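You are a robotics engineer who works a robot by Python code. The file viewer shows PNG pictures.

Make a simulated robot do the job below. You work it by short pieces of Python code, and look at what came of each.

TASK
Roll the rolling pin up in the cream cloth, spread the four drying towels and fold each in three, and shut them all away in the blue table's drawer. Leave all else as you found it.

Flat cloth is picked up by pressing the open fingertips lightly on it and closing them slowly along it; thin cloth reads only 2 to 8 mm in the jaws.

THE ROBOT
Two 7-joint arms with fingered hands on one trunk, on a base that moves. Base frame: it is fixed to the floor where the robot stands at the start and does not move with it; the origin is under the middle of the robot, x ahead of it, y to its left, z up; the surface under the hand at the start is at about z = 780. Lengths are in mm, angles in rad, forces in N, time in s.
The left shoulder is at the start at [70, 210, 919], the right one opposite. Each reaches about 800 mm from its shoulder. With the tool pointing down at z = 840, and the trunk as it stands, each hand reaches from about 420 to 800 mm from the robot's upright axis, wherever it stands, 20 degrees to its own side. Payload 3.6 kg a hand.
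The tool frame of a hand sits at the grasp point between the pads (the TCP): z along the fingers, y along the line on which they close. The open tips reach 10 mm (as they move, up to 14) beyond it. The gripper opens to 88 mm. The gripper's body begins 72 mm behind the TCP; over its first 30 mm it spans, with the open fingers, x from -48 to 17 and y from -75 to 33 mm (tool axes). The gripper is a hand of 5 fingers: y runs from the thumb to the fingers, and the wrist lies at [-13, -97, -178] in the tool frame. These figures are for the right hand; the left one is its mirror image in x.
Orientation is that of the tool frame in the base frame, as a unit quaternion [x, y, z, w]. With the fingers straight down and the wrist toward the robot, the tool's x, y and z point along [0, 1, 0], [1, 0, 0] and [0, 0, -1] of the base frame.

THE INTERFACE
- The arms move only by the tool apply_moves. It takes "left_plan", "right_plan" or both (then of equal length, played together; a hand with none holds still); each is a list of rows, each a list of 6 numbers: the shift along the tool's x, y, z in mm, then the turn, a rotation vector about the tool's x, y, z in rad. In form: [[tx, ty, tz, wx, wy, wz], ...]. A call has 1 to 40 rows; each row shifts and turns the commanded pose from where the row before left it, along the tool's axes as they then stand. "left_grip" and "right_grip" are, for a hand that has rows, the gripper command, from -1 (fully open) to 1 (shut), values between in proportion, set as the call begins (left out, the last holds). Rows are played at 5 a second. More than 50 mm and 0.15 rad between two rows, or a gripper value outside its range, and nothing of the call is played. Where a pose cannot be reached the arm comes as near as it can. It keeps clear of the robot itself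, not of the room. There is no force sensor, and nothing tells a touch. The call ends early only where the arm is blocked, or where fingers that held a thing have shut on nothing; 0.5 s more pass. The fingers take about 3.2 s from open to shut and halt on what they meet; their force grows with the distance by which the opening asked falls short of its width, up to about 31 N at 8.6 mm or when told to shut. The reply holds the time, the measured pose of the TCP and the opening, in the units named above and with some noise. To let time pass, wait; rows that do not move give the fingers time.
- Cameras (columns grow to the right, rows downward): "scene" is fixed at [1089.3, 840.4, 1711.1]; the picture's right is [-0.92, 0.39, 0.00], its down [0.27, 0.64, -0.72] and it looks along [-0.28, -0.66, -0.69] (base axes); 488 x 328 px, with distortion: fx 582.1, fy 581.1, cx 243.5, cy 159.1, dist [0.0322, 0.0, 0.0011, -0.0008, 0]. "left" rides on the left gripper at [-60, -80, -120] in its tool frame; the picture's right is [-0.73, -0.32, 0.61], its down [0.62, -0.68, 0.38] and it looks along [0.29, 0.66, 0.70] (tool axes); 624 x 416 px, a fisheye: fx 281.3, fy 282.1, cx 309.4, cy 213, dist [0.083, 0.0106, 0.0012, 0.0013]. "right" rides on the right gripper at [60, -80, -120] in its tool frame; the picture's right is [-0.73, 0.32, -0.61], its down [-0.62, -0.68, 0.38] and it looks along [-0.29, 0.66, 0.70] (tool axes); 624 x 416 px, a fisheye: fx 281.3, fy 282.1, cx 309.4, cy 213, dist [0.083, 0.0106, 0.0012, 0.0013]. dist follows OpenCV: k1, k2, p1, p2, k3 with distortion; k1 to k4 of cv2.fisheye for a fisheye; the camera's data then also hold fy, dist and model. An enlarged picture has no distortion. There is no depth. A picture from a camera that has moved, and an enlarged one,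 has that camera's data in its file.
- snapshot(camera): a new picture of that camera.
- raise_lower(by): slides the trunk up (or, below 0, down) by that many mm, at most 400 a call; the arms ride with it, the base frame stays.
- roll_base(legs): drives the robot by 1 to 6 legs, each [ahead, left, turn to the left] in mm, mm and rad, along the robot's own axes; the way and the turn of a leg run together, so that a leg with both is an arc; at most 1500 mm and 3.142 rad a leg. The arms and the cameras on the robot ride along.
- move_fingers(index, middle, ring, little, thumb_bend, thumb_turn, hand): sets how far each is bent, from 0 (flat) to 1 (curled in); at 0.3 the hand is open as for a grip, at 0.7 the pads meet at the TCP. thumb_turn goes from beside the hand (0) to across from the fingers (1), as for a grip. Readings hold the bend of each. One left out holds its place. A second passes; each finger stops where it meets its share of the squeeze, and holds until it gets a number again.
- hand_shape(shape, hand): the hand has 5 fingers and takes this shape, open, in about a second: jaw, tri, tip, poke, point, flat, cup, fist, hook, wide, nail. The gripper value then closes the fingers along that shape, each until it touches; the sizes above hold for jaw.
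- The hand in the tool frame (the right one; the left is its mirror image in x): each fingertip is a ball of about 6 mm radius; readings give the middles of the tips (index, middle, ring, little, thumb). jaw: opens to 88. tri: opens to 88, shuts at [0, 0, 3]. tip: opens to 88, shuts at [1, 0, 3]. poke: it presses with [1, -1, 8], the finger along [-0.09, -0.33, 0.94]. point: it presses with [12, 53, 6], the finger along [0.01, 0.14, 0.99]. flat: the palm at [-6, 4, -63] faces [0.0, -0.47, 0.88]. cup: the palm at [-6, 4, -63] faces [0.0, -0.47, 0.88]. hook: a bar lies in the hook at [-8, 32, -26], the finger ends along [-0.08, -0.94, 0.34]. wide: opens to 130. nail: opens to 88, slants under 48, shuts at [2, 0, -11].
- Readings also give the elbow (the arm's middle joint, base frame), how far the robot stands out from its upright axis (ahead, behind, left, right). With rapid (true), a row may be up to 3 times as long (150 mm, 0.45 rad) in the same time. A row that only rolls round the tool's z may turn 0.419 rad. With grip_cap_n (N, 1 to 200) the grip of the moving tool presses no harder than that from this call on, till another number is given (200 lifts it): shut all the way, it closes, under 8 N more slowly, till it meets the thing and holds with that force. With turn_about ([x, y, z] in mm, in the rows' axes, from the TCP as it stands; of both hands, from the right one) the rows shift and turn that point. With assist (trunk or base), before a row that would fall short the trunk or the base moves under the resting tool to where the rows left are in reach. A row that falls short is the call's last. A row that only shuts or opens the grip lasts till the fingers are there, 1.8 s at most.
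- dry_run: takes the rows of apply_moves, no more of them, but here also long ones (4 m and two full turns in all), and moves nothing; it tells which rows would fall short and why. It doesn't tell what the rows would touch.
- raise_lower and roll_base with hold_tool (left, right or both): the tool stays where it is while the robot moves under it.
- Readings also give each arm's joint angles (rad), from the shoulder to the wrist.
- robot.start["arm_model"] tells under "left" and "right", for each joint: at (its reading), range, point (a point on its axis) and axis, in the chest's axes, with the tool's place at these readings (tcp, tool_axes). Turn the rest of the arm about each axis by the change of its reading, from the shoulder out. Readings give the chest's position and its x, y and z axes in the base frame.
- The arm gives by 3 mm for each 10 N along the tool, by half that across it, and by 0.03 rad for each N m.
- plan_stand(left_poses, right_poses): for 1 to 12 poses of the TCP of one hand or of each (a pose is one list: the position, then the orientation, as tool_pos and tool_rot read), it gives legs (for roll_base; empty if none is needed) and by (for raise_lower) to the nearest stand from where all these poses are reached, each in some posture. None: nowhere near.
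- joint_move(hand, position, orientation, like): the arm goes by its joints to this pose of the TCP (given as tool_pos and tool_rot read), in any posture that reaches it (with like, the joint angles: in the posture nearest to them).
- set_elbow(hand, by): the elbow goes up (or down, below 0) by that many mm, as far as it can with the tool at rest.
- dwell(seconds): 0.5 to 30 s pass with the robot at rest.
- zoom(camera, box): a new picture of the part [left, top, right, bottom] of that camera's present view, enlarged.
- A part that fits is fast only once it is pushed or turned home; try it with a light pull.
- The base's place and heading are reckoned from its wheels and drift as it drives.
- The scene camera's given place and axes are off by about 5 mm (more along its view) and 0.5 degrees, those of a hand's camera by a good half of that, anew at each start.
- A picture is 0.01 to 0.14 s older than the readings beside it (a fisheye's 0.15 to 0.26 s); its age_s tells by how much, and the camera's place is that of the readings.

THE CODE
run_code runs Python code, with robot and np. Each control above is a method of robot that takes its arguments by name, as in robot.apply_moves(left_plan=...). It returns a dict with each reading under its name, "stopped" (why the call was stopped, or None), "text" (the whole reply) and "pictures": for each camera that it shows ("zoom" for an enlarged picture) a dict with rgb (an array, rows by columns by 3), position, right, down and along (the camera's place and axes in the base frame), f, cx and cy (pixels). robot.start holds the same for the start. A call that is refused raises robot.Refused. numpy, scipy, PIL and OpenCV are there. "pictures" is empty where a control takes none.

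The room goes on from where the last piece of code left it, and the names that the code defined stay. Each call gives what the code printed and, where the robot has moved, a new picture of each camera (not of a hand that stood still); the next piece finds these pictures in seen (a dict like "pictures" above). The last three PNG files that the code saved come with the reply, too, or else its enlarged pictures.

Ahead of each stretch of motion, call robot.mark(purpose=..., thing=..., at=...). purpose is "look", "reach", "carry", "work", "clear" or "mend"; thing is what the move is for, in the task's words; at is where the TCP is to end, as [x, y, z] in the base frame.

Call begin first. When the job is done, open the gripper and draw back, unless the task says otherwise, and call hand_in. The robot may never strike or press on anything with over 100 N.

Request:
begin()

```text
The code runs in /workdir/runs/start0.
clock: 0.0
left_tool_pos: [529.8, 205.6, 976.8]
left_tool_rot: [0.707, 0.708, -0.001, -0.002]
left_finger_gap: 87.9
left_shape: jaw
left_bend: [0.3, 0.3, 0.3, 0.3, 0.3, 0.97]
left_fingertips: [[-5.6, 48.8, 1.9], [9.1, 50.2, 2.5], [22.6, 50.0, 0.3], [36.8, 48.7, -16.6], [-0.1, -50.1, 0.5]]
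left_joint angles: [2.588, 0.761, -2.175, 1.733, 1.794, -1.204, 0.85]
left_elbow: [210.0, 405.0, 1113.9]
right_tool_pos: [507.0, -202.4, 973.6]
right_tool_rot: [0.707, 0.707, -0.001, -0.001]
right_finger_gap: 87.6
right_shape: jaw
right_bend: [0.3, 0.3, 0.3, 0.3, 0.3, 0.97]
right_fingertips: [[4.8, 48.7, 2.1], [-9.2, 49.8, 3.0], [-23.2, 50.3, -1.0], [-35.9, 48.8, -16.2], [0.0, -50.0, 0.8]]
right_joint angles: [2.651, 0.792, -2.203, 1.833, 1.796, -1.201, 0.902]
right_elbow: [195.0, -412.0, 1116.0]
trunk travel left (down, up): [-455.0, 485.0]
robot x, y, heading: [1.4, -0.2, -0.004]
stands out: [590.0, 270.0, 480.0, 490.0]
chest position: [2.2, 0.0, 919.2]
chest axes: [[1.0, 0.0, -0.0024], [0.0, 1.0, 0.0], [0.0024, 0.0, 1.0]]
at 0 s; pictures: scene, right, left
```

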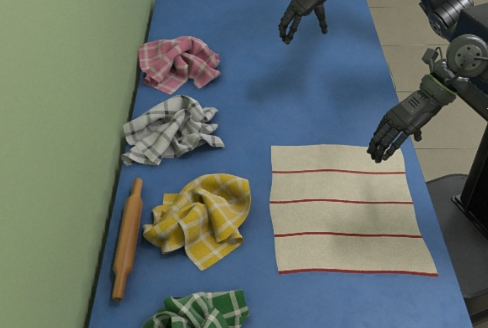

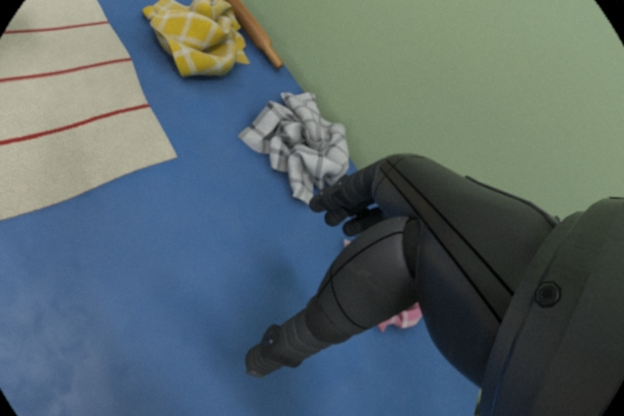

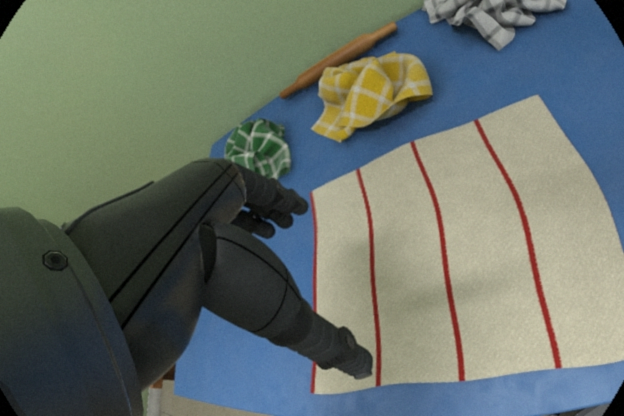

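```python
import numpy as np, cv2, os, time
from PIL import Image
print(robot.start.keys())
for k,v in robot.start.items():
    if k not in('pictures',): print(k, v)
for k,v in robot.start['pictures'].items():
    print(k,{a:(b if a!='rgb' else b.shape) for a,b in v.items()})
print([m for m in dir(robot) if not m.startswith('_')])
print(os.getcwd(), os.listdir('.'))
p=robot.start['pictures']['scene']
Image.fromarray(p['rgb']).resize((1464,984),Image.LANCZOS).save('s.png')
```

```text
dict_keys(['stopped', 'text', 'clock', 'left_tool_pos', 'left_tool_rot', 'left_finger_gap', 'left_shape', 'left_bend', 'left_fingertips', 'left_joint angles', 'left_elbow', 'right_tool_pos', 'right_tool_rot', 'right_finger_gap', 'right_shape', 'right_bend', 'right_fingertips', 'right_joint angles', 'right_elbow', 'trunk travel left (down, up)', 'robot x, y, heading', 'stands out', 'chest position', 'chest axes', 'pictures', 'arm_model'])
stopped None
text clock: 0.0
left_tool_pos: [529.8, 205.6, 976.8]
left_tool_rot: [0.707, 0.708, -0.001, -0.002]
left_finger_gap: 87.9
left_shape: jaw
left_bend: [0.3, 0.3, 0.3, 0.3, 0.3, 0.97]
left_fingertips: [[-5.6, 48.8, 1.9], [9.1, 50.2, 2.5], [22.6, 50.0, 0.3], [36.8, 48.7, -16.6], [-0.1, -50.1, 0.5]]
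left_joint angles: [2.588, 0.761, -2.175, 1.733, 1.794, -1.204, 0.85]
left_elbow: [210.0, 405.0, 1113.9]
right_tool_pos: [507.0, -202.4, 973.6]
right_tool_rot: [0.707, 0.707, -0.001, -0.001]
right_finger_gap: 87.6
right_shape: jaw
right_bend: [0.3, 0.3, 0.3, 0.3, 0.3, 0.97]
right_fingertips: [[4.8, 48.7, 2.1], [-9.2, 49.8, 3.0], [-23.2, 50.3, -1.0], [-35.9, 48.8, -16.2], [0.0, -50.0, 0.8]]
right_joint angles: [2.651, 0.792, -2.203, 1.833, 1.796, -1.201, 0.902]
right_elbow: [195.0, -412.0, 1116.0]
trunk travel left (down, up): [-455.0, 485.0]
robot x, y, heading: [1.4, -0.2, -0.004]
stands out: [590.0, 270.0, 480.0, 490.0]
chest position: [2.2, 0.0, 919.2]
chest axes: [[1.0, 0.0, -0.0024], [0.0, 1.0, 0.0], [0.0024, 0.0, 1.0]]
clock 0.0
left_tool_pos [529.8, 205.6, 976.8]
left_tool_rot [0.707, 0.708, -0.001, -0.002]
left_finger_gap 87.9
left_shape jaw
left_bend [0.3, 0.3, 0.3, 0.3, 0.3, 0.97]
left_fingertips [[-5.6, 48.8, 1.9], [9.1, 50.2, 2.5], [22.6, 50.0, 0.3], [36.8, 48.7, -16.6], [-0.1, -50.1, 0.5]]
left_joint angles [2.588, 0.761, -2.175, 1.733, 1.794, -1.204, 0.85]
left_elbow [210.0, 405.0, 1113.9]
right_tool_pos [507.0, -202.4, 973.6]
right_tool_rot [0.707, 0.707, -0.001, -0.001]
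right_finger_gap 87.6
right_shape jaw
right_bend [0.3, 0.3, 0.3, 0.3, 0.3, 0.97]
right_fingertips [[4.8, 48.7, 2.1], [-9.2, 49.8, 3.0], [-23.2, 50.3, -1.0], [-35.9, 48.8, -16.2], [0.0, -50.0, 0.8]]
right_joint angles [2.651, 0.792, -2.203, 1.833, 1.796, -1.201, 0.902]
right_elbow [195.0, -412.0, 1116.0]
trunk travel left (down, up) [-455.0, 485.0]
robot x, y, heading [1.4, -0.2, -0.004]
stands out [590.0, 270.0, 480.0, 490.0]
chest position [2.2, 0.0, 919.2]
chest axes [[1.0, 0.0, -0.0024], [0.0, 1.0, 0.0], [0.0024, 0.0, 1.0]]
arm_model {'left': {'at': [2.5878, 0.76166, -2.17398, 1.73364, 1.79385, -1.2041, 0.8498], 'range': [[-1.15192, 2.96706], [-0.40143, 2.56563], [-2.56563, 2.56563], [0.03491, 2.51327], [-2.86234, 2.86234], [-1.41372, 1.41372], [-3.00197, 3.00197]], 'point': [[67.8, 142.4, 0.3], [67.8, 210.3, 0.3], [102.7, 273.8, 57.0], [206.8, 404.7, 194.9], [287.5, 356.4, 221.3], [427.9, 217.8, 238.0], [461.1, 217.9, 194.1]], 'axis': [[0.0, -1.0, 0.0], [-0.8518, 0.0, 0.5239], [-0.3792, -0.6901, -0.6164], [0.4963, 0.4106, -0.7649], [-0.7092, 0.7, -0.0844], [-0.5982, -0.6607, -0.4535], [-0.6027, -0.0021, 0.798]], 'slides': [False, False, False, False, False, False, False], 'tcp': [525.0, 205.6, 60.3], 'tool_axes': [[-0.0019, 1.0, 0.0012], [1.0, 0.0019, 0.0011], [0.0011, 0.0012, -1.0]]}, 'right': {'at': [2.65133, 0.79203, -2.2033, 1.83277, 1.79612, -1.20131, 0.90181], 'range': [[-1.15192, 2.96706], [-0.40143, 2.56563], [-2.56563, 2.56563], [0.03491, 2.51327], [-2.86234, 2.86234], [-1.41372, 1.41372], [-3.00197, 3.00197]], 'point': [[67.8, -142.3, 0.3], [67.8, -210.3, 0.3], [98.1, -275.8, 57.4], [191.8, -412.1, 197.4], [270.3, -359.7, 222.3], [404.8, -214.8, 234.4], [438.0, -214.9, 190.6]], 'axis': [[0.0, -1.0, 0.0], [0.8833, 0.0, -0.4688], [0.3293, -0.7117, 0.6205], [-0.5152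, 0.4152, 0.7497], [0.679, 0.7315, 0.0615], [0.6248, -0.6199, 0.4747], [0.6046, -0.0006, -0.7965]], 'slides': [False, False, False, False, False, False, False], 'tcp': [502.3, -202.4, 56.9], 'tool_axes': [[0.0001, 1.0, -0.0007], [1.0, -0.0001, 0.0035], [0.0035, -0.0007, -1.0]]}}
scene {'position': array([1089.3,  840.4, 1711.1]), 'right': array([-0.9203,  0.3911,  0.    ]), 'down': array([ 0.2718,  0.6396, -0.719 ]), 'along': array([-0.2812, -0.6618, -0.695 ]), 'f': 582.1, 'cx': 243.5, 'cy': 159.1, 'fy': 581.1, 'dist': array([ 0.0322,  0.    ,  0.0011, -0.0008,  0.    ]), 'model': 'radial', 'age_s': 0.021, 'rgb': (328, 488, 3)}
right {'position': array([ 427.9, -142.6, 1094.7]), 'right': array([ 0.3233, -0.7243,  0.609 ]), 'down': array([-0.6811, -0.6249, -0.3816]), 'along': array([ 0.657 , -0.2914, -0.6953]), 'f': 281.3, 'cx': 309.4, 'cy': 213.0, 'fy': 282.1, 'dist': array([0.083 , 0.0106, 0.0012, 0.0013]), 'model': 'fisheye', 'age_s': 0.222, 'rgb': (416, 624, 3)}
left {'position': array([ 450.6,  146. , 1096.2]), 'right': array([-0.3226, -0.7273, -0.6058]), 'down': array([-0.684 ,  0.6216, -0.3818]), 'along': array([ 0.6542,  0.2912, -0.6979]), 'f': 281.3, 'cx': 309.4, 'cy': 213.0, 'fy': 282.1, 'dist': array([0.083 , 0.0106, 0.0012, 0.0013]), 'model': 'fisheye', 'age_s': 0.213, 'rgb': (416, 624, 3)}
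['Refused', 'start']
/workdir/runs/start0 ['now.json', '.link', '.new', '.mark', '.shown', 'printed.txt', 'pics']
at 0 s; pictures: s.png
```

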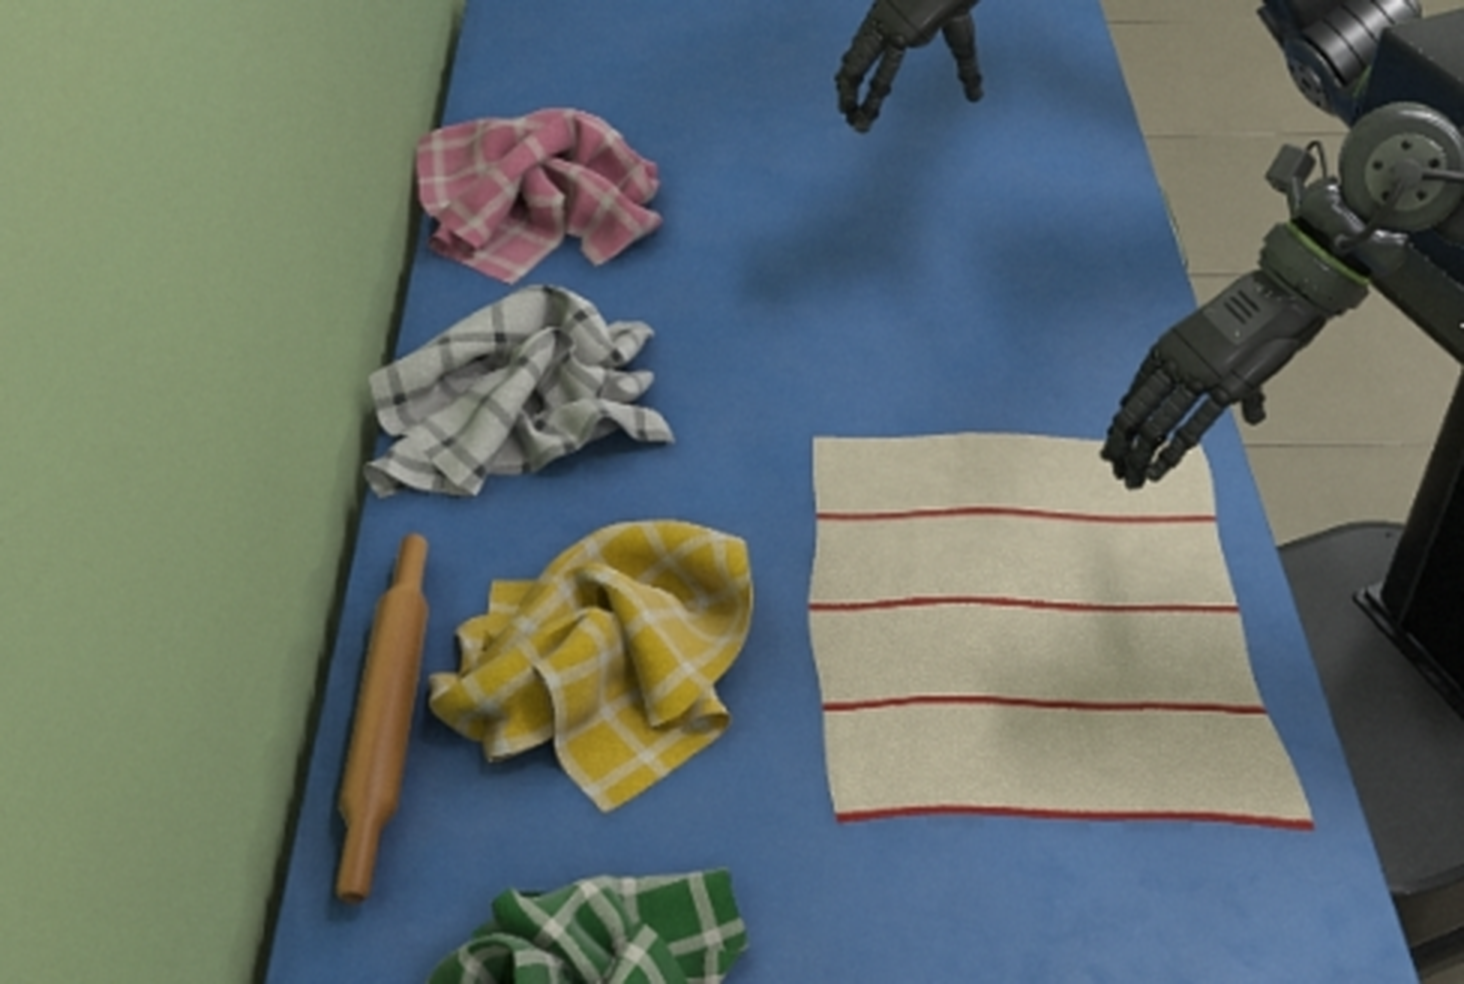

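```python
lib = r'''
import numpy as np, cv2
from PIL import Image, ImageDraw
from scipy.spatial.transform import Rotation as Rot, Slerp
def camR(p): return np.array([p['right'],p['down'],p['along']],float)
def proj(p,X):
    X=np.asarray(X,float); sh=X.shape[:-1]; X=X.reshape(-1,3)
    C=(X-np.asarray(p['position']))@camR(p).T
    fx=p['f']; fy=p.get('fy',fx); d=p.get('dist'); m=p.get('model')
    z=C[:,2]
    if m=='fisheye':
        r=np.hypot(C[:,0],C[:,1])+1e-9; th=np.arctan2(r,z)
        td=th*(1+d[0]*th**2+d[1]*th**4+d[2]*th**6+d[3]*th**8)
        x=C[:,0]/r*td; y=C[:,1]/r*td
    else:
        zz=np.where(z>1,z,np.nan)
        x=C[:,0]/zz; y=C[:,1]/zz
        if d is not None and len(d)>=5:
            r2=x*x+y*y; k=1+d[0]*r2+d[1]*r2**2+d[4]*r2**3
            x,y=x*k+2*d[2]*x*y+d[3]*(r2+2*x*x), y*k+d[2]*(r2+2*y*y)+2*d[3]*x*y
    return np.stack([fx*x+p['cx'],fy*y+p['cy']],-1).reshape(sh+(2,))
def ray(p,u,v):
    fx=p['f']; fy=p.get('fy',fx); d=p.get('dist'); m=p.get('model')
    x=(u-p['cx'])/fx; y=(v-p['cy'])/fy
    if m=='fisheye':
        td=np.hypot(x,y)+1e-12; th=td
        for i in range(20):
            f=th*(1+d[0]*th**2+d[1]*th**4+d[2]*th**6+d[3]*th**8)-td
            g=1+3*d[0]*th**2+5*d[1]*th**4+7*d[2]*th**6+9*d[3]*th**8
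            th-=f/g
        c=np.array([x/td*np.sin(th),y/td*np.sin(th),np.cos(th)])
    else:
        x0,y0=x,y
        if d is not None and len(d)>=5:
            for i in range(10):
                r2=x*x+y*y; k=1+d[0]*r2+d[1]*r2**2+d[4]*r2**3
                x,y=(x0-2*d[2]*x*y-d[3]*(r2+2*x*x))/k,(y0-d[2]*(r2+2*y*y)-2*d[3]*x*y)/k
        c=np.array([x,y,1.]); c/=np.linalg.norm(c)
    return camR(p).T@c
def onz(p,u,v,z=780):
    r=ray(p,u,v); o=np.asarray(p['position'],float); return o+r*(z-o[2])/r[2]
def tri(*obs):
    A=np.zeros((3,3)); b=np.zeros(3)
    for p,u,v in obs:
        r=ray(p,u,v); M=np.eye(3)-np.outer(r,r); A+=M; b+=M@np.asarray(p['position'],float)
    X=np.linalg.solve(A,b)
    return X.round(1),[round(float(np.linalg.norm(np.cross(X-np.asarray(p['position']),ray(p,u,v)))),1) for p,u,v in obs]
def ortho(p,x0,x1,y0,y1,z=780,s=1.0,grid=50):
    # picture: up = +x, left = +y
    W=int((y1-y0)*s); H=int((x1-x0)*s)
    yy=y1-(np.arange(W)+.5)/s; xx=x1-(np.arange(H)+.5)/s
    Y,X=np.meshgrid(yy,xx); P=np.stack([X,Y,np.full_like(X,z)],-1)
    uv=np.nan_to_num(proj(p,P),nan=-100).astype(np.float32)
    im=cv2.remap(np.ascontiguousarray(p['rgb']),uv[...,0],uv[...,1],cv2.INTER_CUBIC)
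    if grid: im=drawgrid(im,x0,x1,y0,y1,s,grid)
    return im
def drawgrid(im,x0,x1,y0,y1,s,grid):
    ov=im.copy(); H,W=im.shape[:2]
    for x in range(int(np.ceil(x0/grid))*grid,int(x1)+1,grid):
        r=int((x1-x)*s); cv2.line(ov,(0,r),(W,r),(255,255,255),1)
    for y in range(int(np.ceil(y0/grid))*grid,int(y1)+1,grid):
        c=int((y1-y)*s); cv2.line(ov,(c,0),(c,H),(255,255,255),1)
    im=cv2.addWeighted(im,0.78,ov,0.22,0)
    for x in range(int(np.ceil(x0/grid))*grid,int(x1)+1,grid):
        r=int((x1-x)*s); cv2.putText(im,str(x),(2,r+4),cv2.FONT_HERSHEY_SIMPLEX,0.4,(255,255,0),1,cv2.LINE_AA)
    for y in range(int(np.ceil(y0/grid))*grid,int(y1)+1,grid):
        c=int((y1-y)*s); cv2.putText(im,str(y),(c-13,11),cv2.FONT_HERSHEY_SIMPLEX,0.4,(255,255,0),1,cv2.LINE_AA)
    return im
def save(im,n): Image.fromarray(im).save(n)
def big(p,k=2): return cv2.resize(p['rgb'],None,fx=k,fy=k,interpolation=cv2.INTER_CUBIC)
'''
open('lib.py','w').write(lib); exec(lib)
S0=robot.start['pictures']
for k in S0: save(ortho(S0[k],200,1200,-900,900,780,0.8,100),k+'_o.png')
```

```text
at 0 s; pictures: scene_o.png, right_o.png, left_o.png
```

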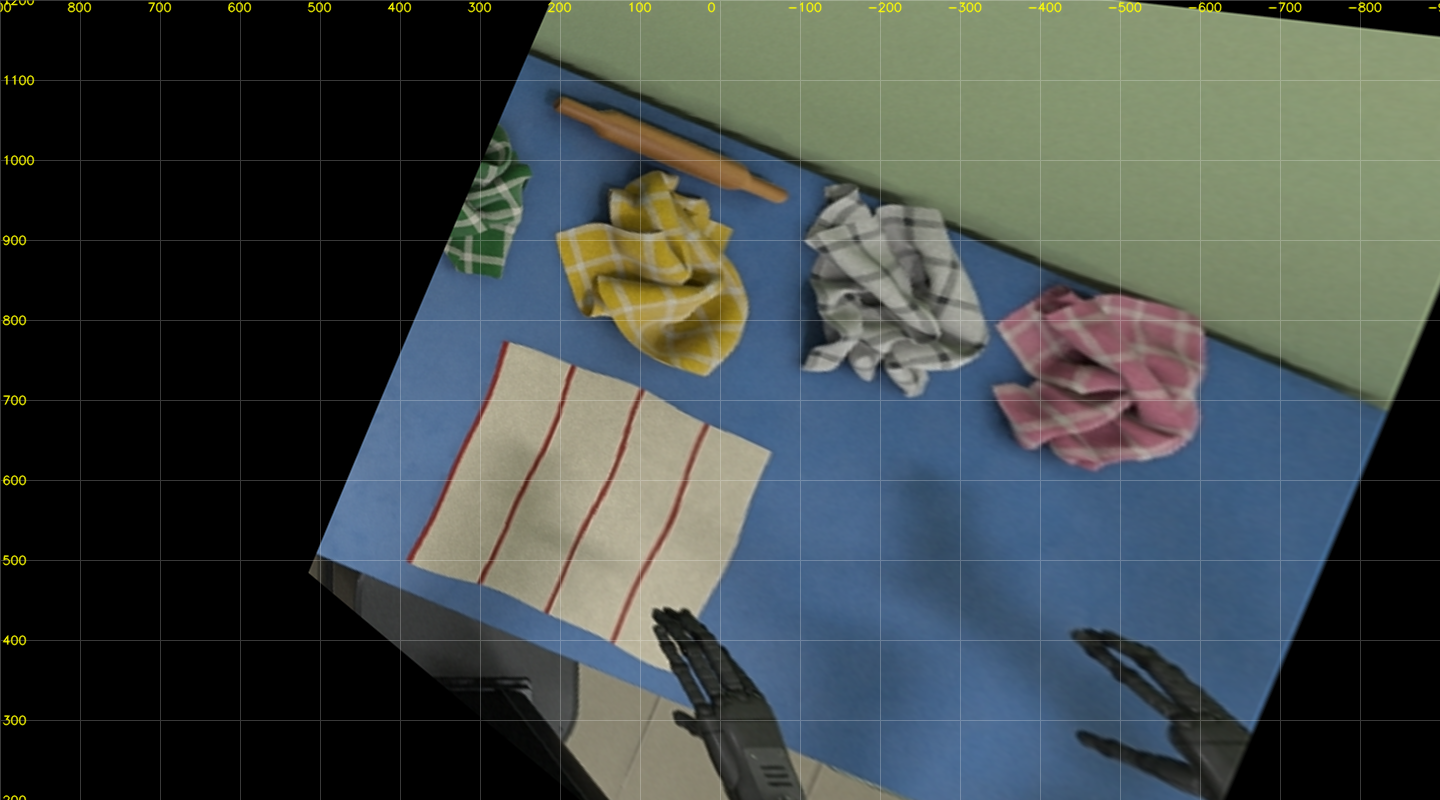

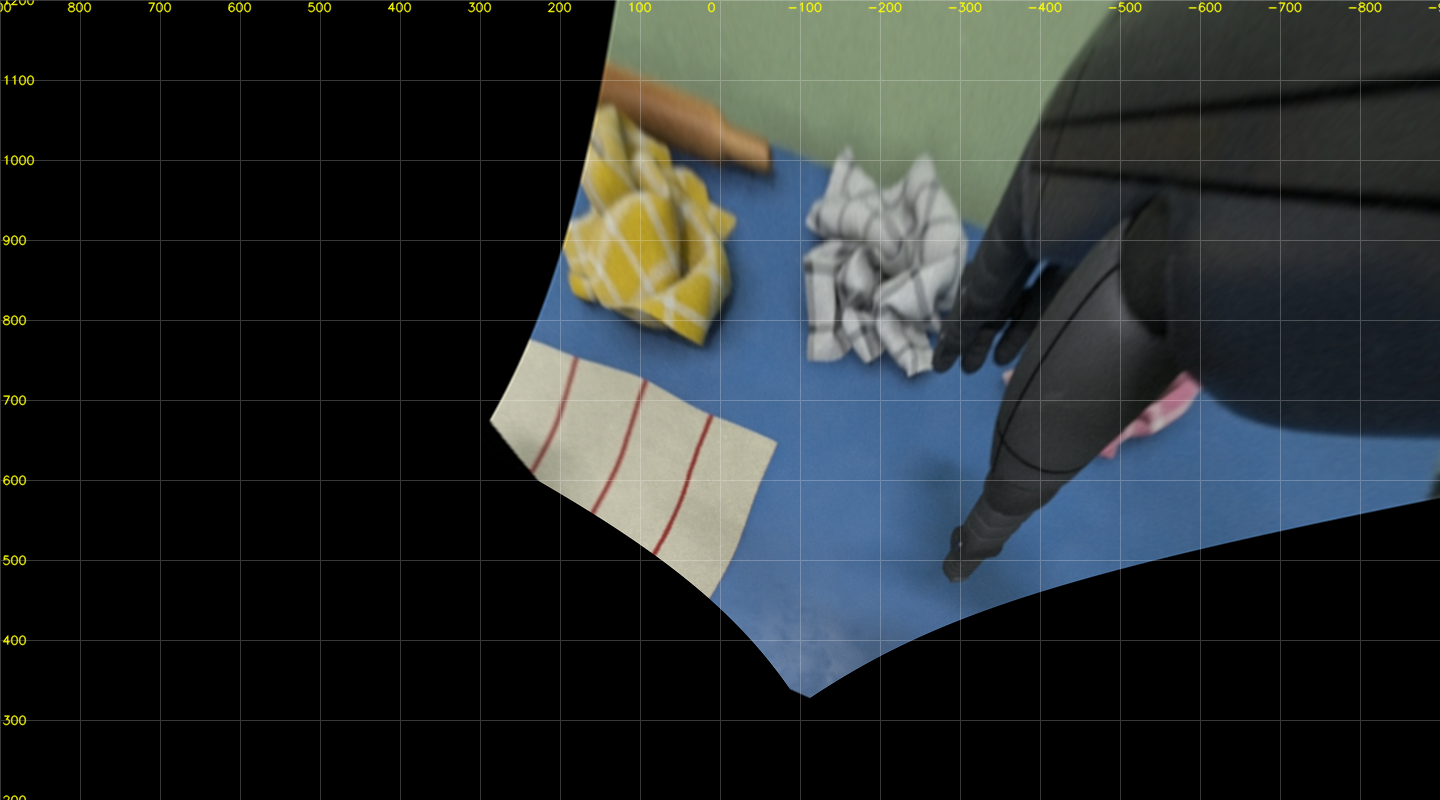

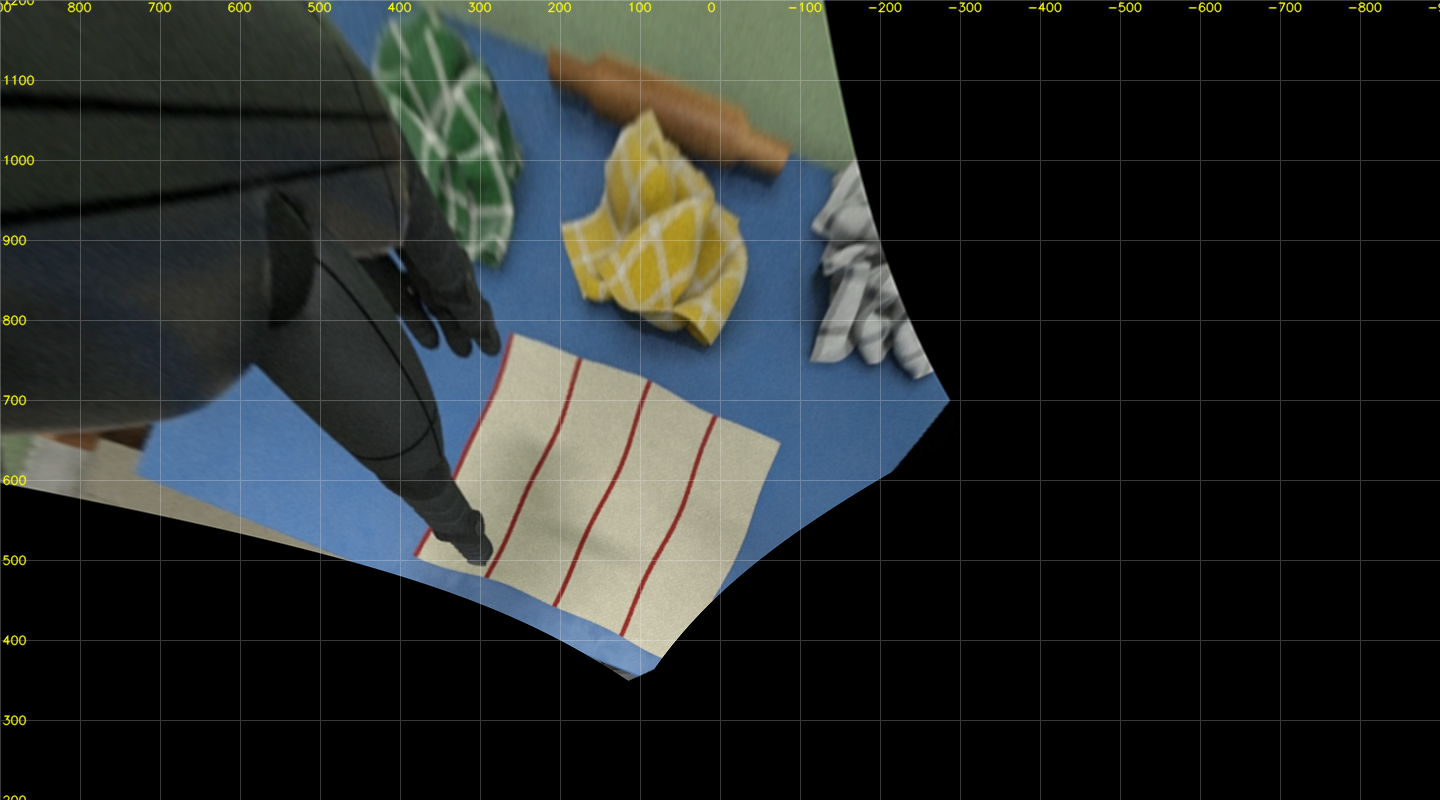

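```python
r=robot.zoom(camera='scene',box=[340,0,488,140]); z1=r['pictures']['zoom']; print({a:(b if a!='rgb' else b.shape) for a,b in z1.items()})
save(z1['rgb'],'z1.png')
r=robot.zoom(camera='scene',box=[380,140,488,328]); z2=r['pictures']['zoom']; save(z2['rgb'],'z2.png')
r=robot.zoom(camera='left',box=[100,300,300,416]); z3=r['pictures']['zoom']; save(z3['rgb'],'z3.png')
```

```text
{'position': array([1089.3,  840.4, 1711.1]), 'right': array([-0.9203,  0.3911,  0.    ]), 'down': array([ 0.2718,  0.6396, -0.719 ]), 'along': array([-0.2812, -0.6618, -0.695 ]), 'f': 1362.9, 'cx': -107.5, 'cy': 372.2, 'age_s': 0.021, 'rgb': (327, 488, 3)}
at 0 s; pictures: z1.png, z2.png, z3.png
```

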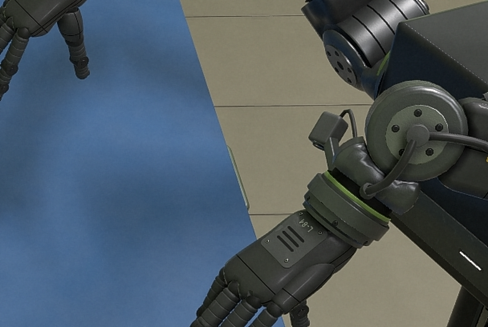

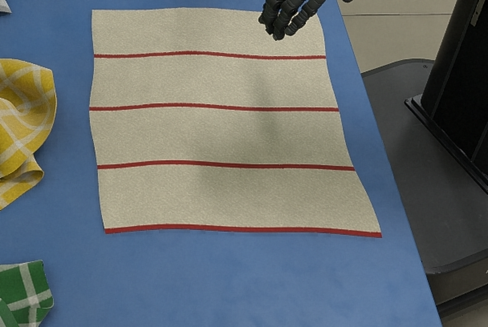

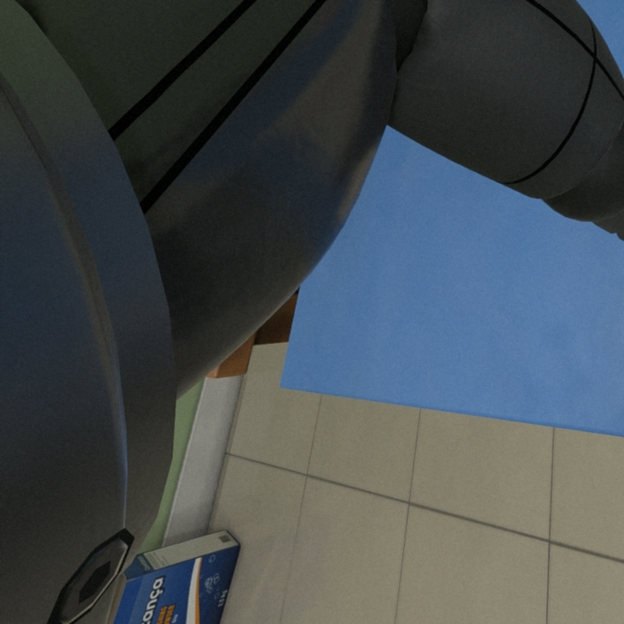

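```python
r=robot.zoom(camera='scene',box=[360,45,440,100]); z1=r['pictures']['zoom']; save(big(z1,2),'z1.png')
def mosaic(cam,box,n=(2,2)):
    out=[]
    l,t,rr,b=box
    for j in range(n[1]):
        for i in range(n[0]):
            w=(rr-l)/n[0]; h=(b-t)/n[1]
            out.append(robot.zoom(camera=cam,box=[int(max(0,l+i*w-3)),int(max(0,t+j*h-3)),int(min(488,l+(i+1)*w+3)),int(min(328,t+(j+1)*h+3))])['pictures']['zoom'])
    return out
sc=S0['scene']
for uv in [(1100/3,0),(1190/3,280/3),(1280/3,545/3),(1420/3,980/3)]: print(onz(sc,*uv).round(1))
for uv in [(465/3,20/3),(365/3,505/3),(268/3,980/3)]: print(onz(sc,*uv).round(1))
print(onz(z3,281,388), onz(z3,623,436), onz(z3,299,290))
# triangulate cloth corner
print(tri((S0['scene'],813/3-.33,437/3-.33),(S0['right'],177,156),(S0['left'],539,95)))
print(tri((S0['scene'],838/3-.33,824/3-.33),(S0['left'],310,192)))
print(tri((S0['scene'],1313/3-.33,829/3-.33),(S0['left'],311,394)))
```

```text
[  62.8 -567.5  780. ]
[ 249.3 -117.5  780. ]
[368.5 177.8 780. ]
[505.9 503.8 780. ]
[ 698.3 -791.9  780. ]
[ 977.7 -126.3  780. ]
[1129.5  239.5  780. ]
[604.80044977 726.94339618 780.        ] [479.05824698 412.39721339 780.        ] [665.77784144 706.1402235  780.        ]
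(array([639.4, -69.4, 784.2]), [7.8, 5.3, 3.1])
(array([777. , 265.2, 779.9]), [6.7, 6.7])
(array([500.8, 388.5, 776.8]), [4.2, 4.2])
at 0 s; pictures: z1.png
```

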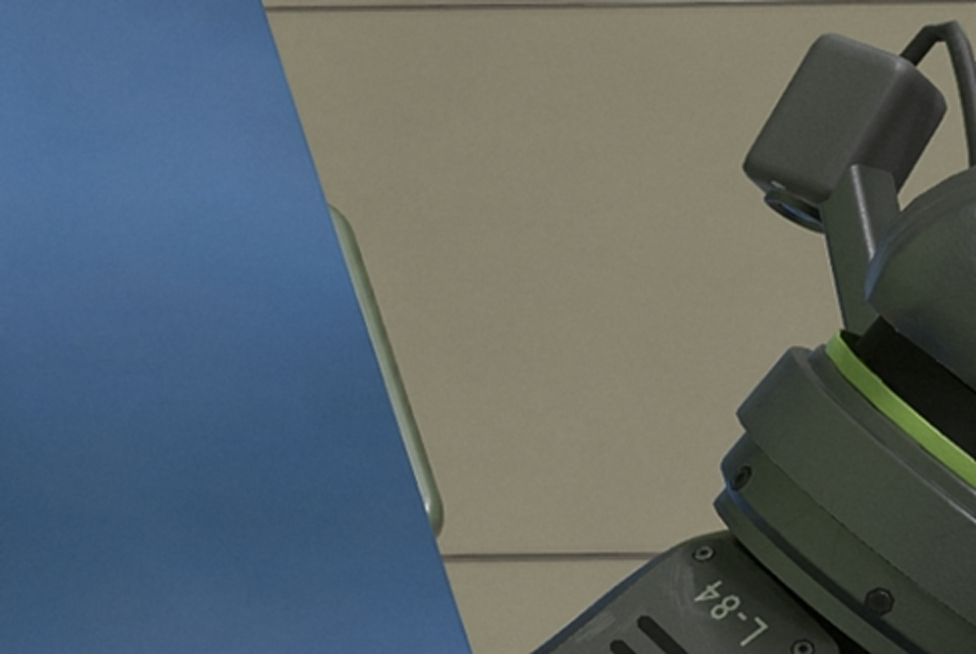

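```python
lib2 = r'''
TH=np.radians(-22.4)
RT=Rot.from_euler('z',TH).as_matrix()   # table -> base
def B(P): return np.asarray(P,float)@RT.T
def T(P): return np.asarray(P,float)@RT
def camT(p):
    q=dict(p)
    for k in ('position','right','down','along'): q[k]=T(p[k])
    return q
def multi_ortho(ps,x0,x1,y0,y1,z=780,s=1.0,grid=50):
    W=int((y1-y0)*s); H=int((x1-x0)*s)
    yy=y1-(np.arange(W)+.5)/s; xx=x1-(np.arange(H)+.5)/s
    Y,X=np.meshgrid(yy,xx); P=np.stack([X,Y,np.full_like(X,z)],-1)
    out=np.zeros((H,W,3),np.uint8)
    for p in ps:
        uv=np.nan_to_num(proj(p,P),nan=-100).astype(np.float32)
        h,w=p['rgb'].shape[:2]
        ok=(uv[...,0]>=1)&(uv[...,0]<=w-2)&(uv[...,1]>=1)&(uv[...,1]<=h-2)
        im=cv2.remap(np.ascontiguousarray(p['rgb']),uv[...,0],uv[...,1],cv2.INTER_CUBIC)
        out[ok]=im[ok]
    if grid: out=drawgrid(out,x0,x1,y0,y1,s,grid)
    return out
def zoomT(cam,box):
    return camT(robot.zoom(camera=cam,box=[int(b) for b in box])['pictures']['zoom'])
def scene_tiles(x0,x1,y0,y1,z=780,tw=150):
    sc=camT(SC)
    uv=proj(sc,np.array([[x,y,z] for x in (x0,x1) for y in (y0,y1)]))
    l,t=np.maximum(uv.min(0)-3,0); r,b=np.minimum(uv.max(0)+3,[488,328])
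    nx=int(np.ceil((r-l)/tw)); ny=int(np.ceil((b-t)/(tw*0.67)))
    out=[]
    for j in range(ny):
        for i in range(nx):
            w=(r-l)/nx; h=(b-t)/ny
            out.append(zoomT('scene',[max(0,l+i*w-3),max(0,t+j*h-3),min(488,l+(i+1)*w+3),min(328,t+(j+1)*h+3)]))
    return out
def top(x0,x1,y0,y1,name='top.png',z=780,s=2,grid=50,tw=150):
    ts=scene_tiles(x0,x1,y0,y1,z,tw)
    im=multi_ortho(ts,x0,x1,y0,y1,z,s,grid); save(im,name); return ts
'''
open('lib2.py','w').write(lib2); exec(lib2)
SC=S0['scene']
t0=time.time()
ts0=top(200,1000,-600,750,'top.png',s=1.3)
print(time.time()-t0,len(ts0))
for z in (780,740,700,660):
    print(z,onz(camT(z1),340/2,215/2,z).round(),onz(camT(z1),436/2,520/2,z).round())
save(ortho(camT(S0['left']),200,1000,0,1000,780,1.3),'l.png')
save(ortho(camT(S0['right']),200,1000,-1100,300,780,1.),'r.png')
```

```text
4.099397897720337 12
780 [ 273. -150.  780.] [274. -33. 780.]
740 [ 256. -208.  740.] [257. -86. 740.]
700 [ 238. -266.  700.] [ 239. -139.  700.]
660 [ 220. -324.  660.] [ 221. -191.  660.]
at 0 s; pictures: top.png, l.png, r.png
```

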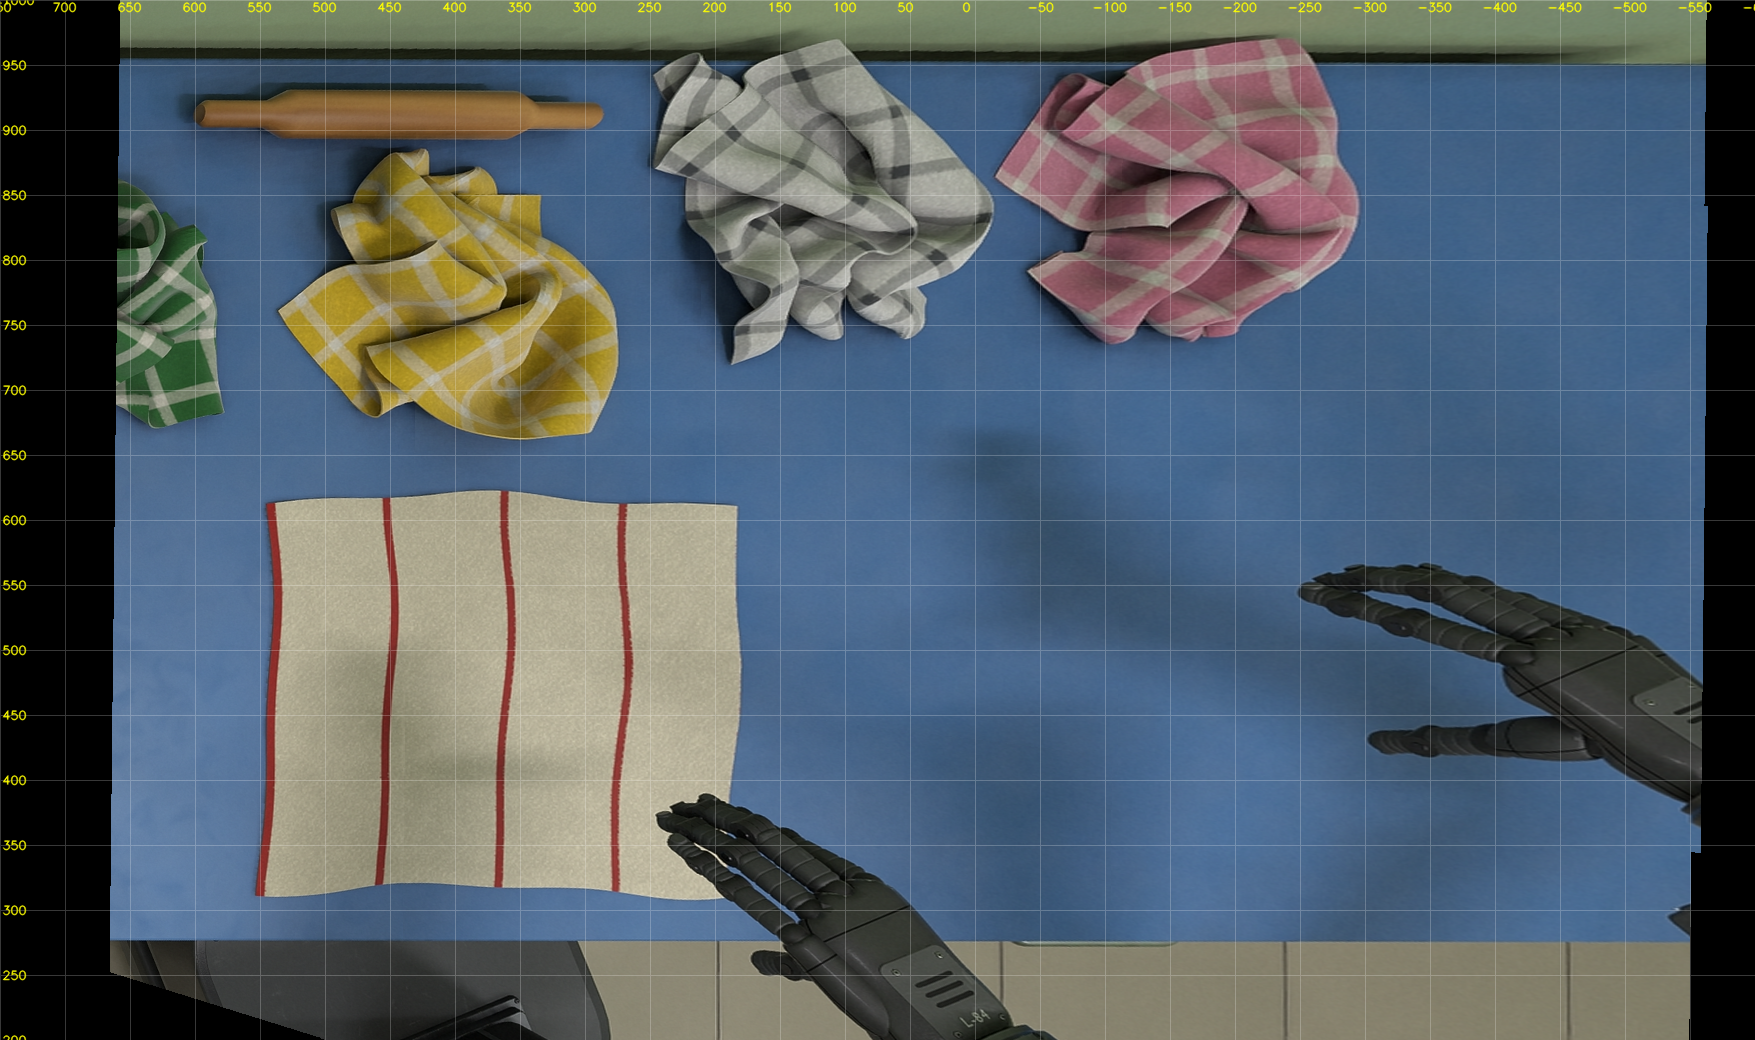

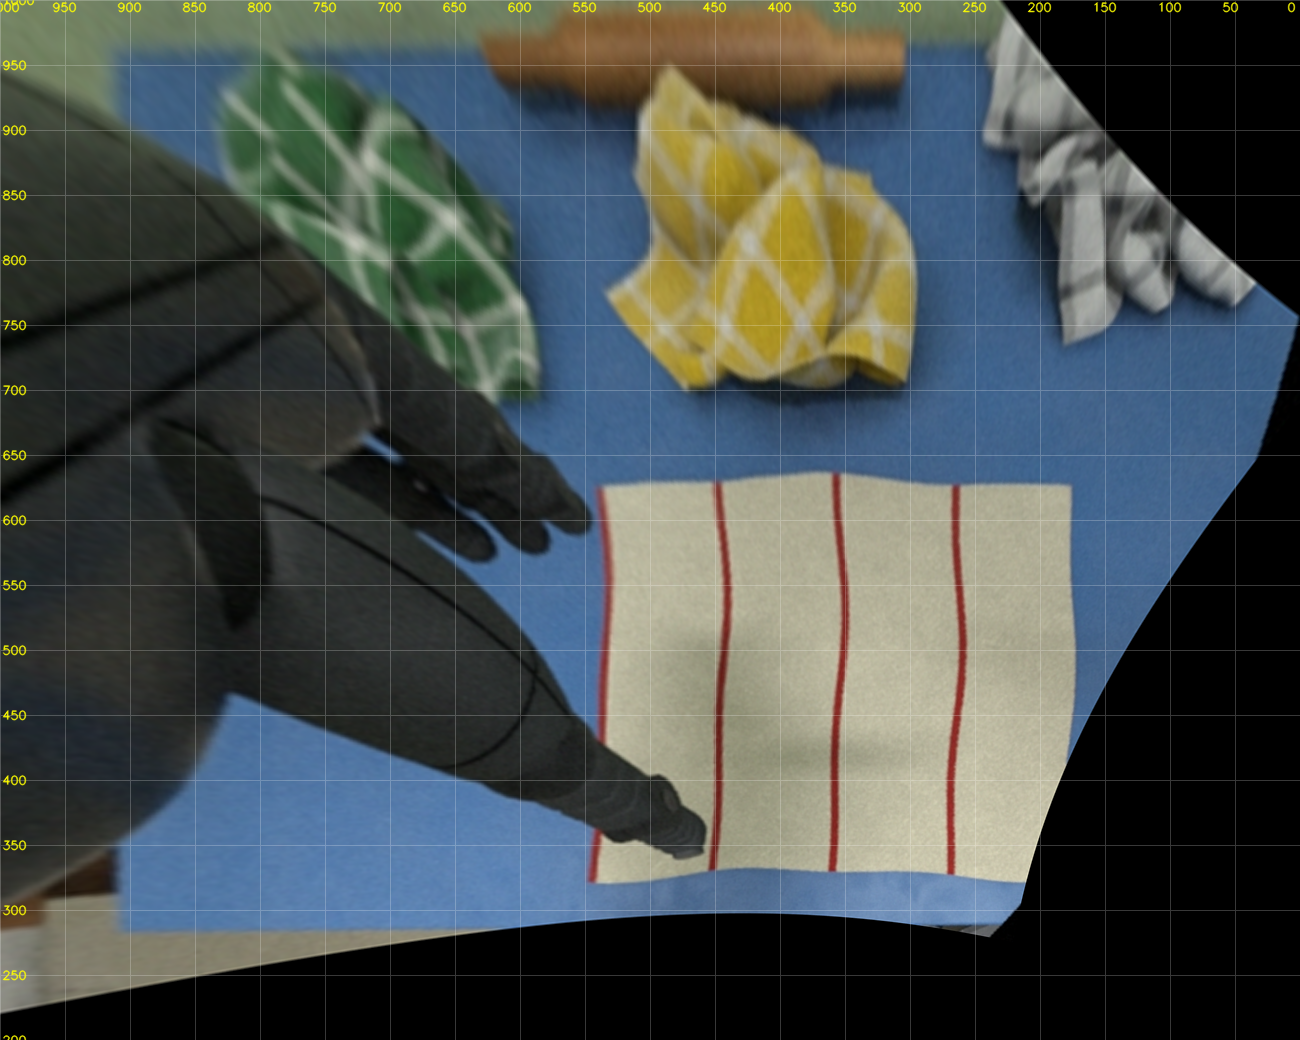

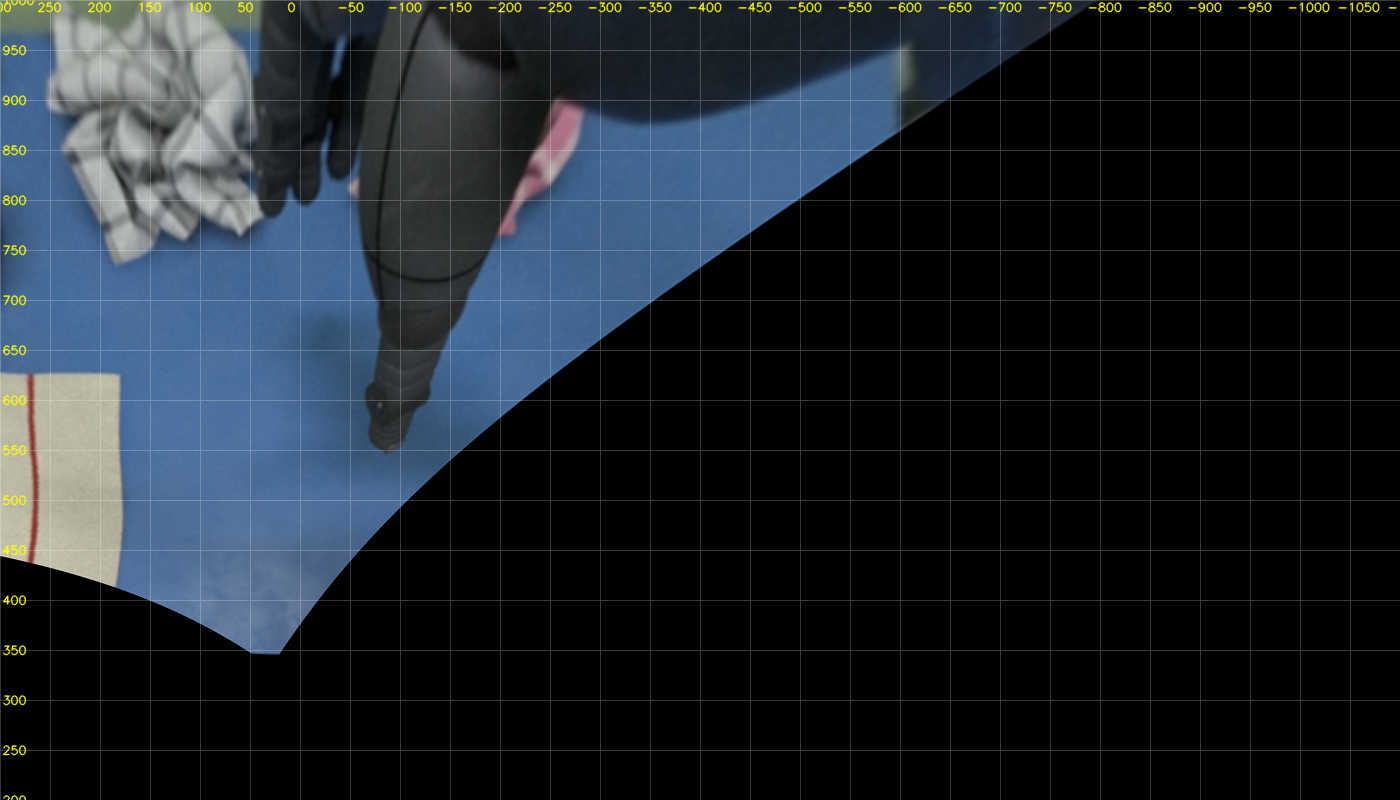

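```python
def tips(rd,h):
    R=Rot.from_quat(rd[h+'_tool_rot']).as_matrix()
    return np.asarray(rd[h+'_tool_pos'])+np.asarray(rd[h+'_fingertips'])@R.T
ims=[];ZF={}
for h in('left','right'):
    P=tips(robot.start,h); uv=proj(SC,P); c=(uv.min(0)+uv.max(0))/2
    r=robot.zoom(camera='scene',box=[int(c[0]-40),int(max(0,c[1]-27)),int(c[0]+40),int(max(0,c[1]-27)+54)]); z=r['pictures']['zoom']; ZF[h]=z
    im=big(z,2); q=proj(z,P)
    d=np.linalg.norm(P-z['position'],axis=1)
    for a,dd in zip(q,d): cv2.circle(im,tuple(((a+.5)*2-.5).round().astype(int)),int(2*6*z['f']/dd),(255,0,0),1)
    print(h,P.round(1),q.round(1),z['f']); ims.append(im)
    print(r.keys())
save(ims[0],'a.png'); save(ims[1],'b.png')
```

```text
left [[578.6 200.1 974.7]
 [580.  214.8 974.1]
 [579.8 228.3 976.3]
 [578.5 242.4 993.2]
 [479.7 205.4 976.5]] [[105.4 175.5]
 [126.7 208.6]
 [152.2 231.5]
 [190.2 219.7]
 [388.4  97.5]] 3527.5
dict_keys(['stopped', 'text', '6.06 times; it has an f, cx and cy of its own', 'pictures'])
right [[ 555.7 -197.6  971.4]
 [ 556.8 -211.6  970.5]
 [ 557.3 -225.6  974.5]
 [ 555.8 -238.3  989.7]
 [ 457.  -202.4  972.9]] [[160.1 211.1]
 [141.7 195.4]
 [125.3 168.7]
 [116.2 117.3]
 [382.8 147.4]] 3532.9
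dict_keys(['stopped', 'text', '6.07 times; it has an f, cx and cy of its own', 'pictures'])
at 0 s; pictures: a.png, b.png
```

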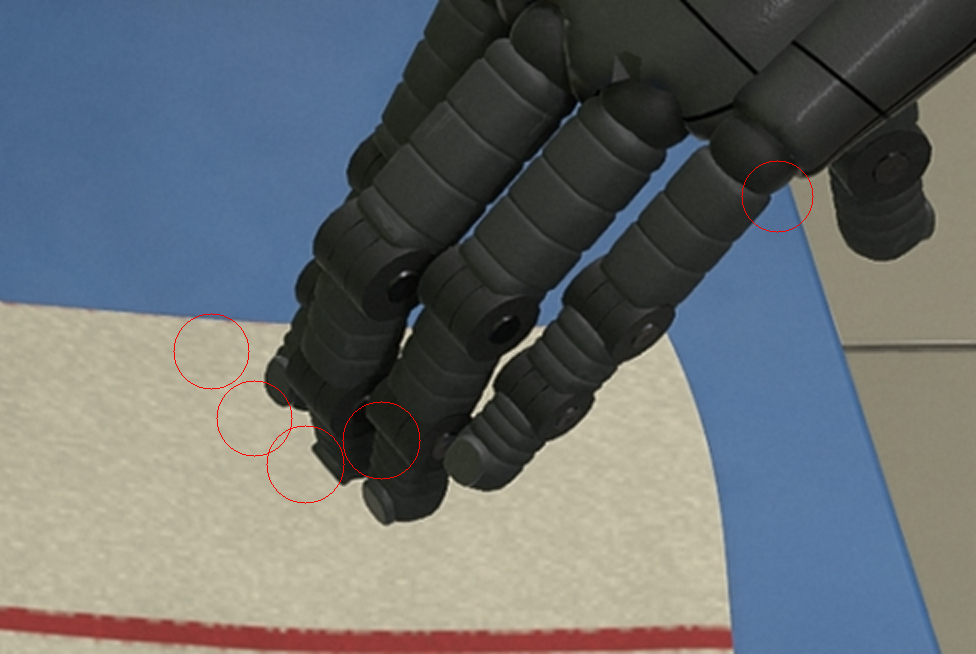

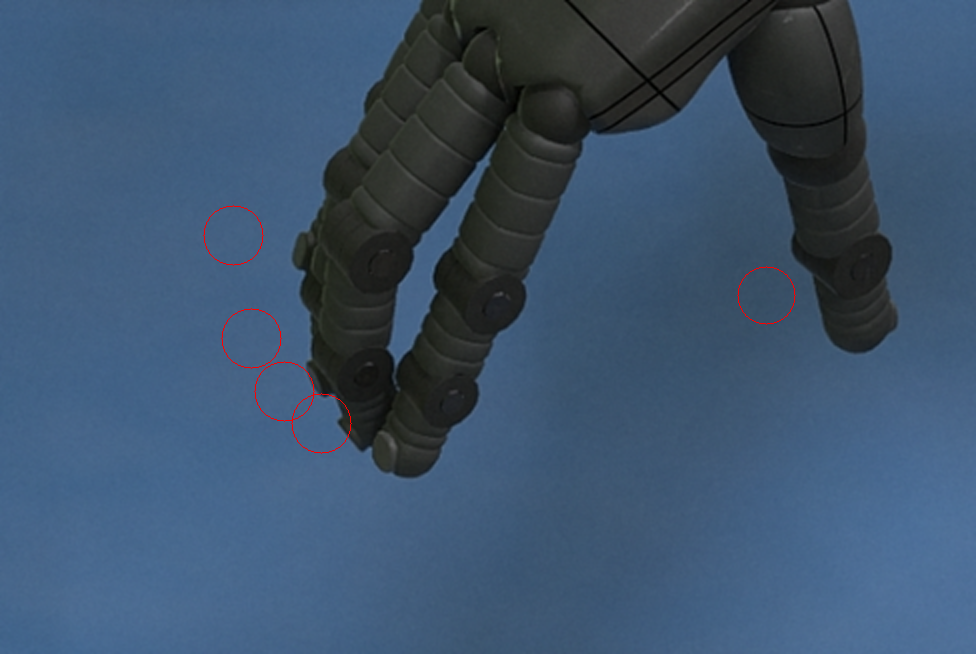

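```python
lib3=r'''
from scipy.optimize import least_squares
def zoom_at(cam,ref,P,half):
    # ref: camera dict (table frame) of the present view; half in px
    uv=proj(ref,np.asarray(P,float)); h,w=ref['rgb'].shape[:2]
    hx=half; hy=half*(0.67 if cam=='scene' else 1)
    l=int(np.clip(uv[0]-hx,0,w-2*hx)); t=int(np.clip(uv[1]-hy,0,h-2*hy))
    return zoomT(cam,[l,t,l+2*hx,t+2*hy])
def patch(p,P,r,s=3):
    return ortho(p,P[0]-r,P[0]+r,P[1]-r,P[1]+r,P[2],s,0)
def match(pa,pb,P,r=18,sr=22,s=3):
    # where (on plane z) the feature at P in pa shows in pb
    a=patch(pa,P,r,s).astype(np.float32); b=patch(pb,P,r+sr,s).astype(np.float32)
    a=cv2.GaussianBlur(a,(0,0),1.5); b=cv2.GaussianBlur(b,(0,0),1.5)
    m=cv2.matchTemplate(b,a,cv2.TM_CCOEFF_NORMED); _,v,_,(c,rw)=cv2.minMaxLoc(m)
    return np.array([P[0]-(rw/s-sr),P[1]-(c/s-sr),P[2]]),v
def adj(p,x):
    q=dict(p); R=Rot.from_rotvec(x[3:6]).as_matrix()
    q['position']=np.asarray(p['position'])+x[:3]
    for k in('right','down','along'): q[k]=R@np.asarray(p[k])
    return q
'''
open('lib3.py','w').write(lib3); exec(lib3)
sT,lT,rT=[camT(S0[k]) for k in('scene','left','right')]
feats=[(611,184),(613,272),(622,362),(617,452),(613,541),(311,550),(319,458),(317,367),(314,277)]
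OB=[]
for f in feats:
    P=np.array([f[0],f[1],781.]); zs=zoom_at('scene',sT,P,40); o={'scene':P}
    for cam,ref in(('left',lT),('right',rT)):
        uv=proj(ref,P+[12,-5,0])
        if 15<uv[0]<610 and 12<uv[1]<404:
            zh=zoom_at(cam,ref,P+[12,-5,0],50); Q,v=match(zs,zh,P); print(f,cam,(Q-P).round(1),round(v,3))
            if v>0.85:o[cam]=Q
    OB.append(o)
```

```text
(611, 184) left [13.7 -8.   0. ] 0.995
(611, 184) right [14.  -5.7  0. ] 0.99
(613, 272) left [12.3 -7.7  0. ] 0.99
(613, 272) right [13.  -4.7  0. ] 0.989
(622, 362) left [11.3 -7.3  0. ] 0.992
(622, 362) right [12.3 -4.   0. ] 0.989
(617, 452) left [10.3 -7.   0. ] 0.989
(617, 452) right [11.  -3.3  0. ] 0.978
(613, 541) left [10.3 -6.3  0. ] 0.87
(311, 550) left [ 9.7 -8.   0. ] 0.987
(319, 458) left [10.  -8.3  0. ] 0.853
(317, 367) left [11.7 -8.7  0. ] 0.985
(314, 277) left [12.3 -9.   0. ] 0.974
at 0 s; pictures: 039_zoom.png, 040_zoom.png, 041_zoom.png
```

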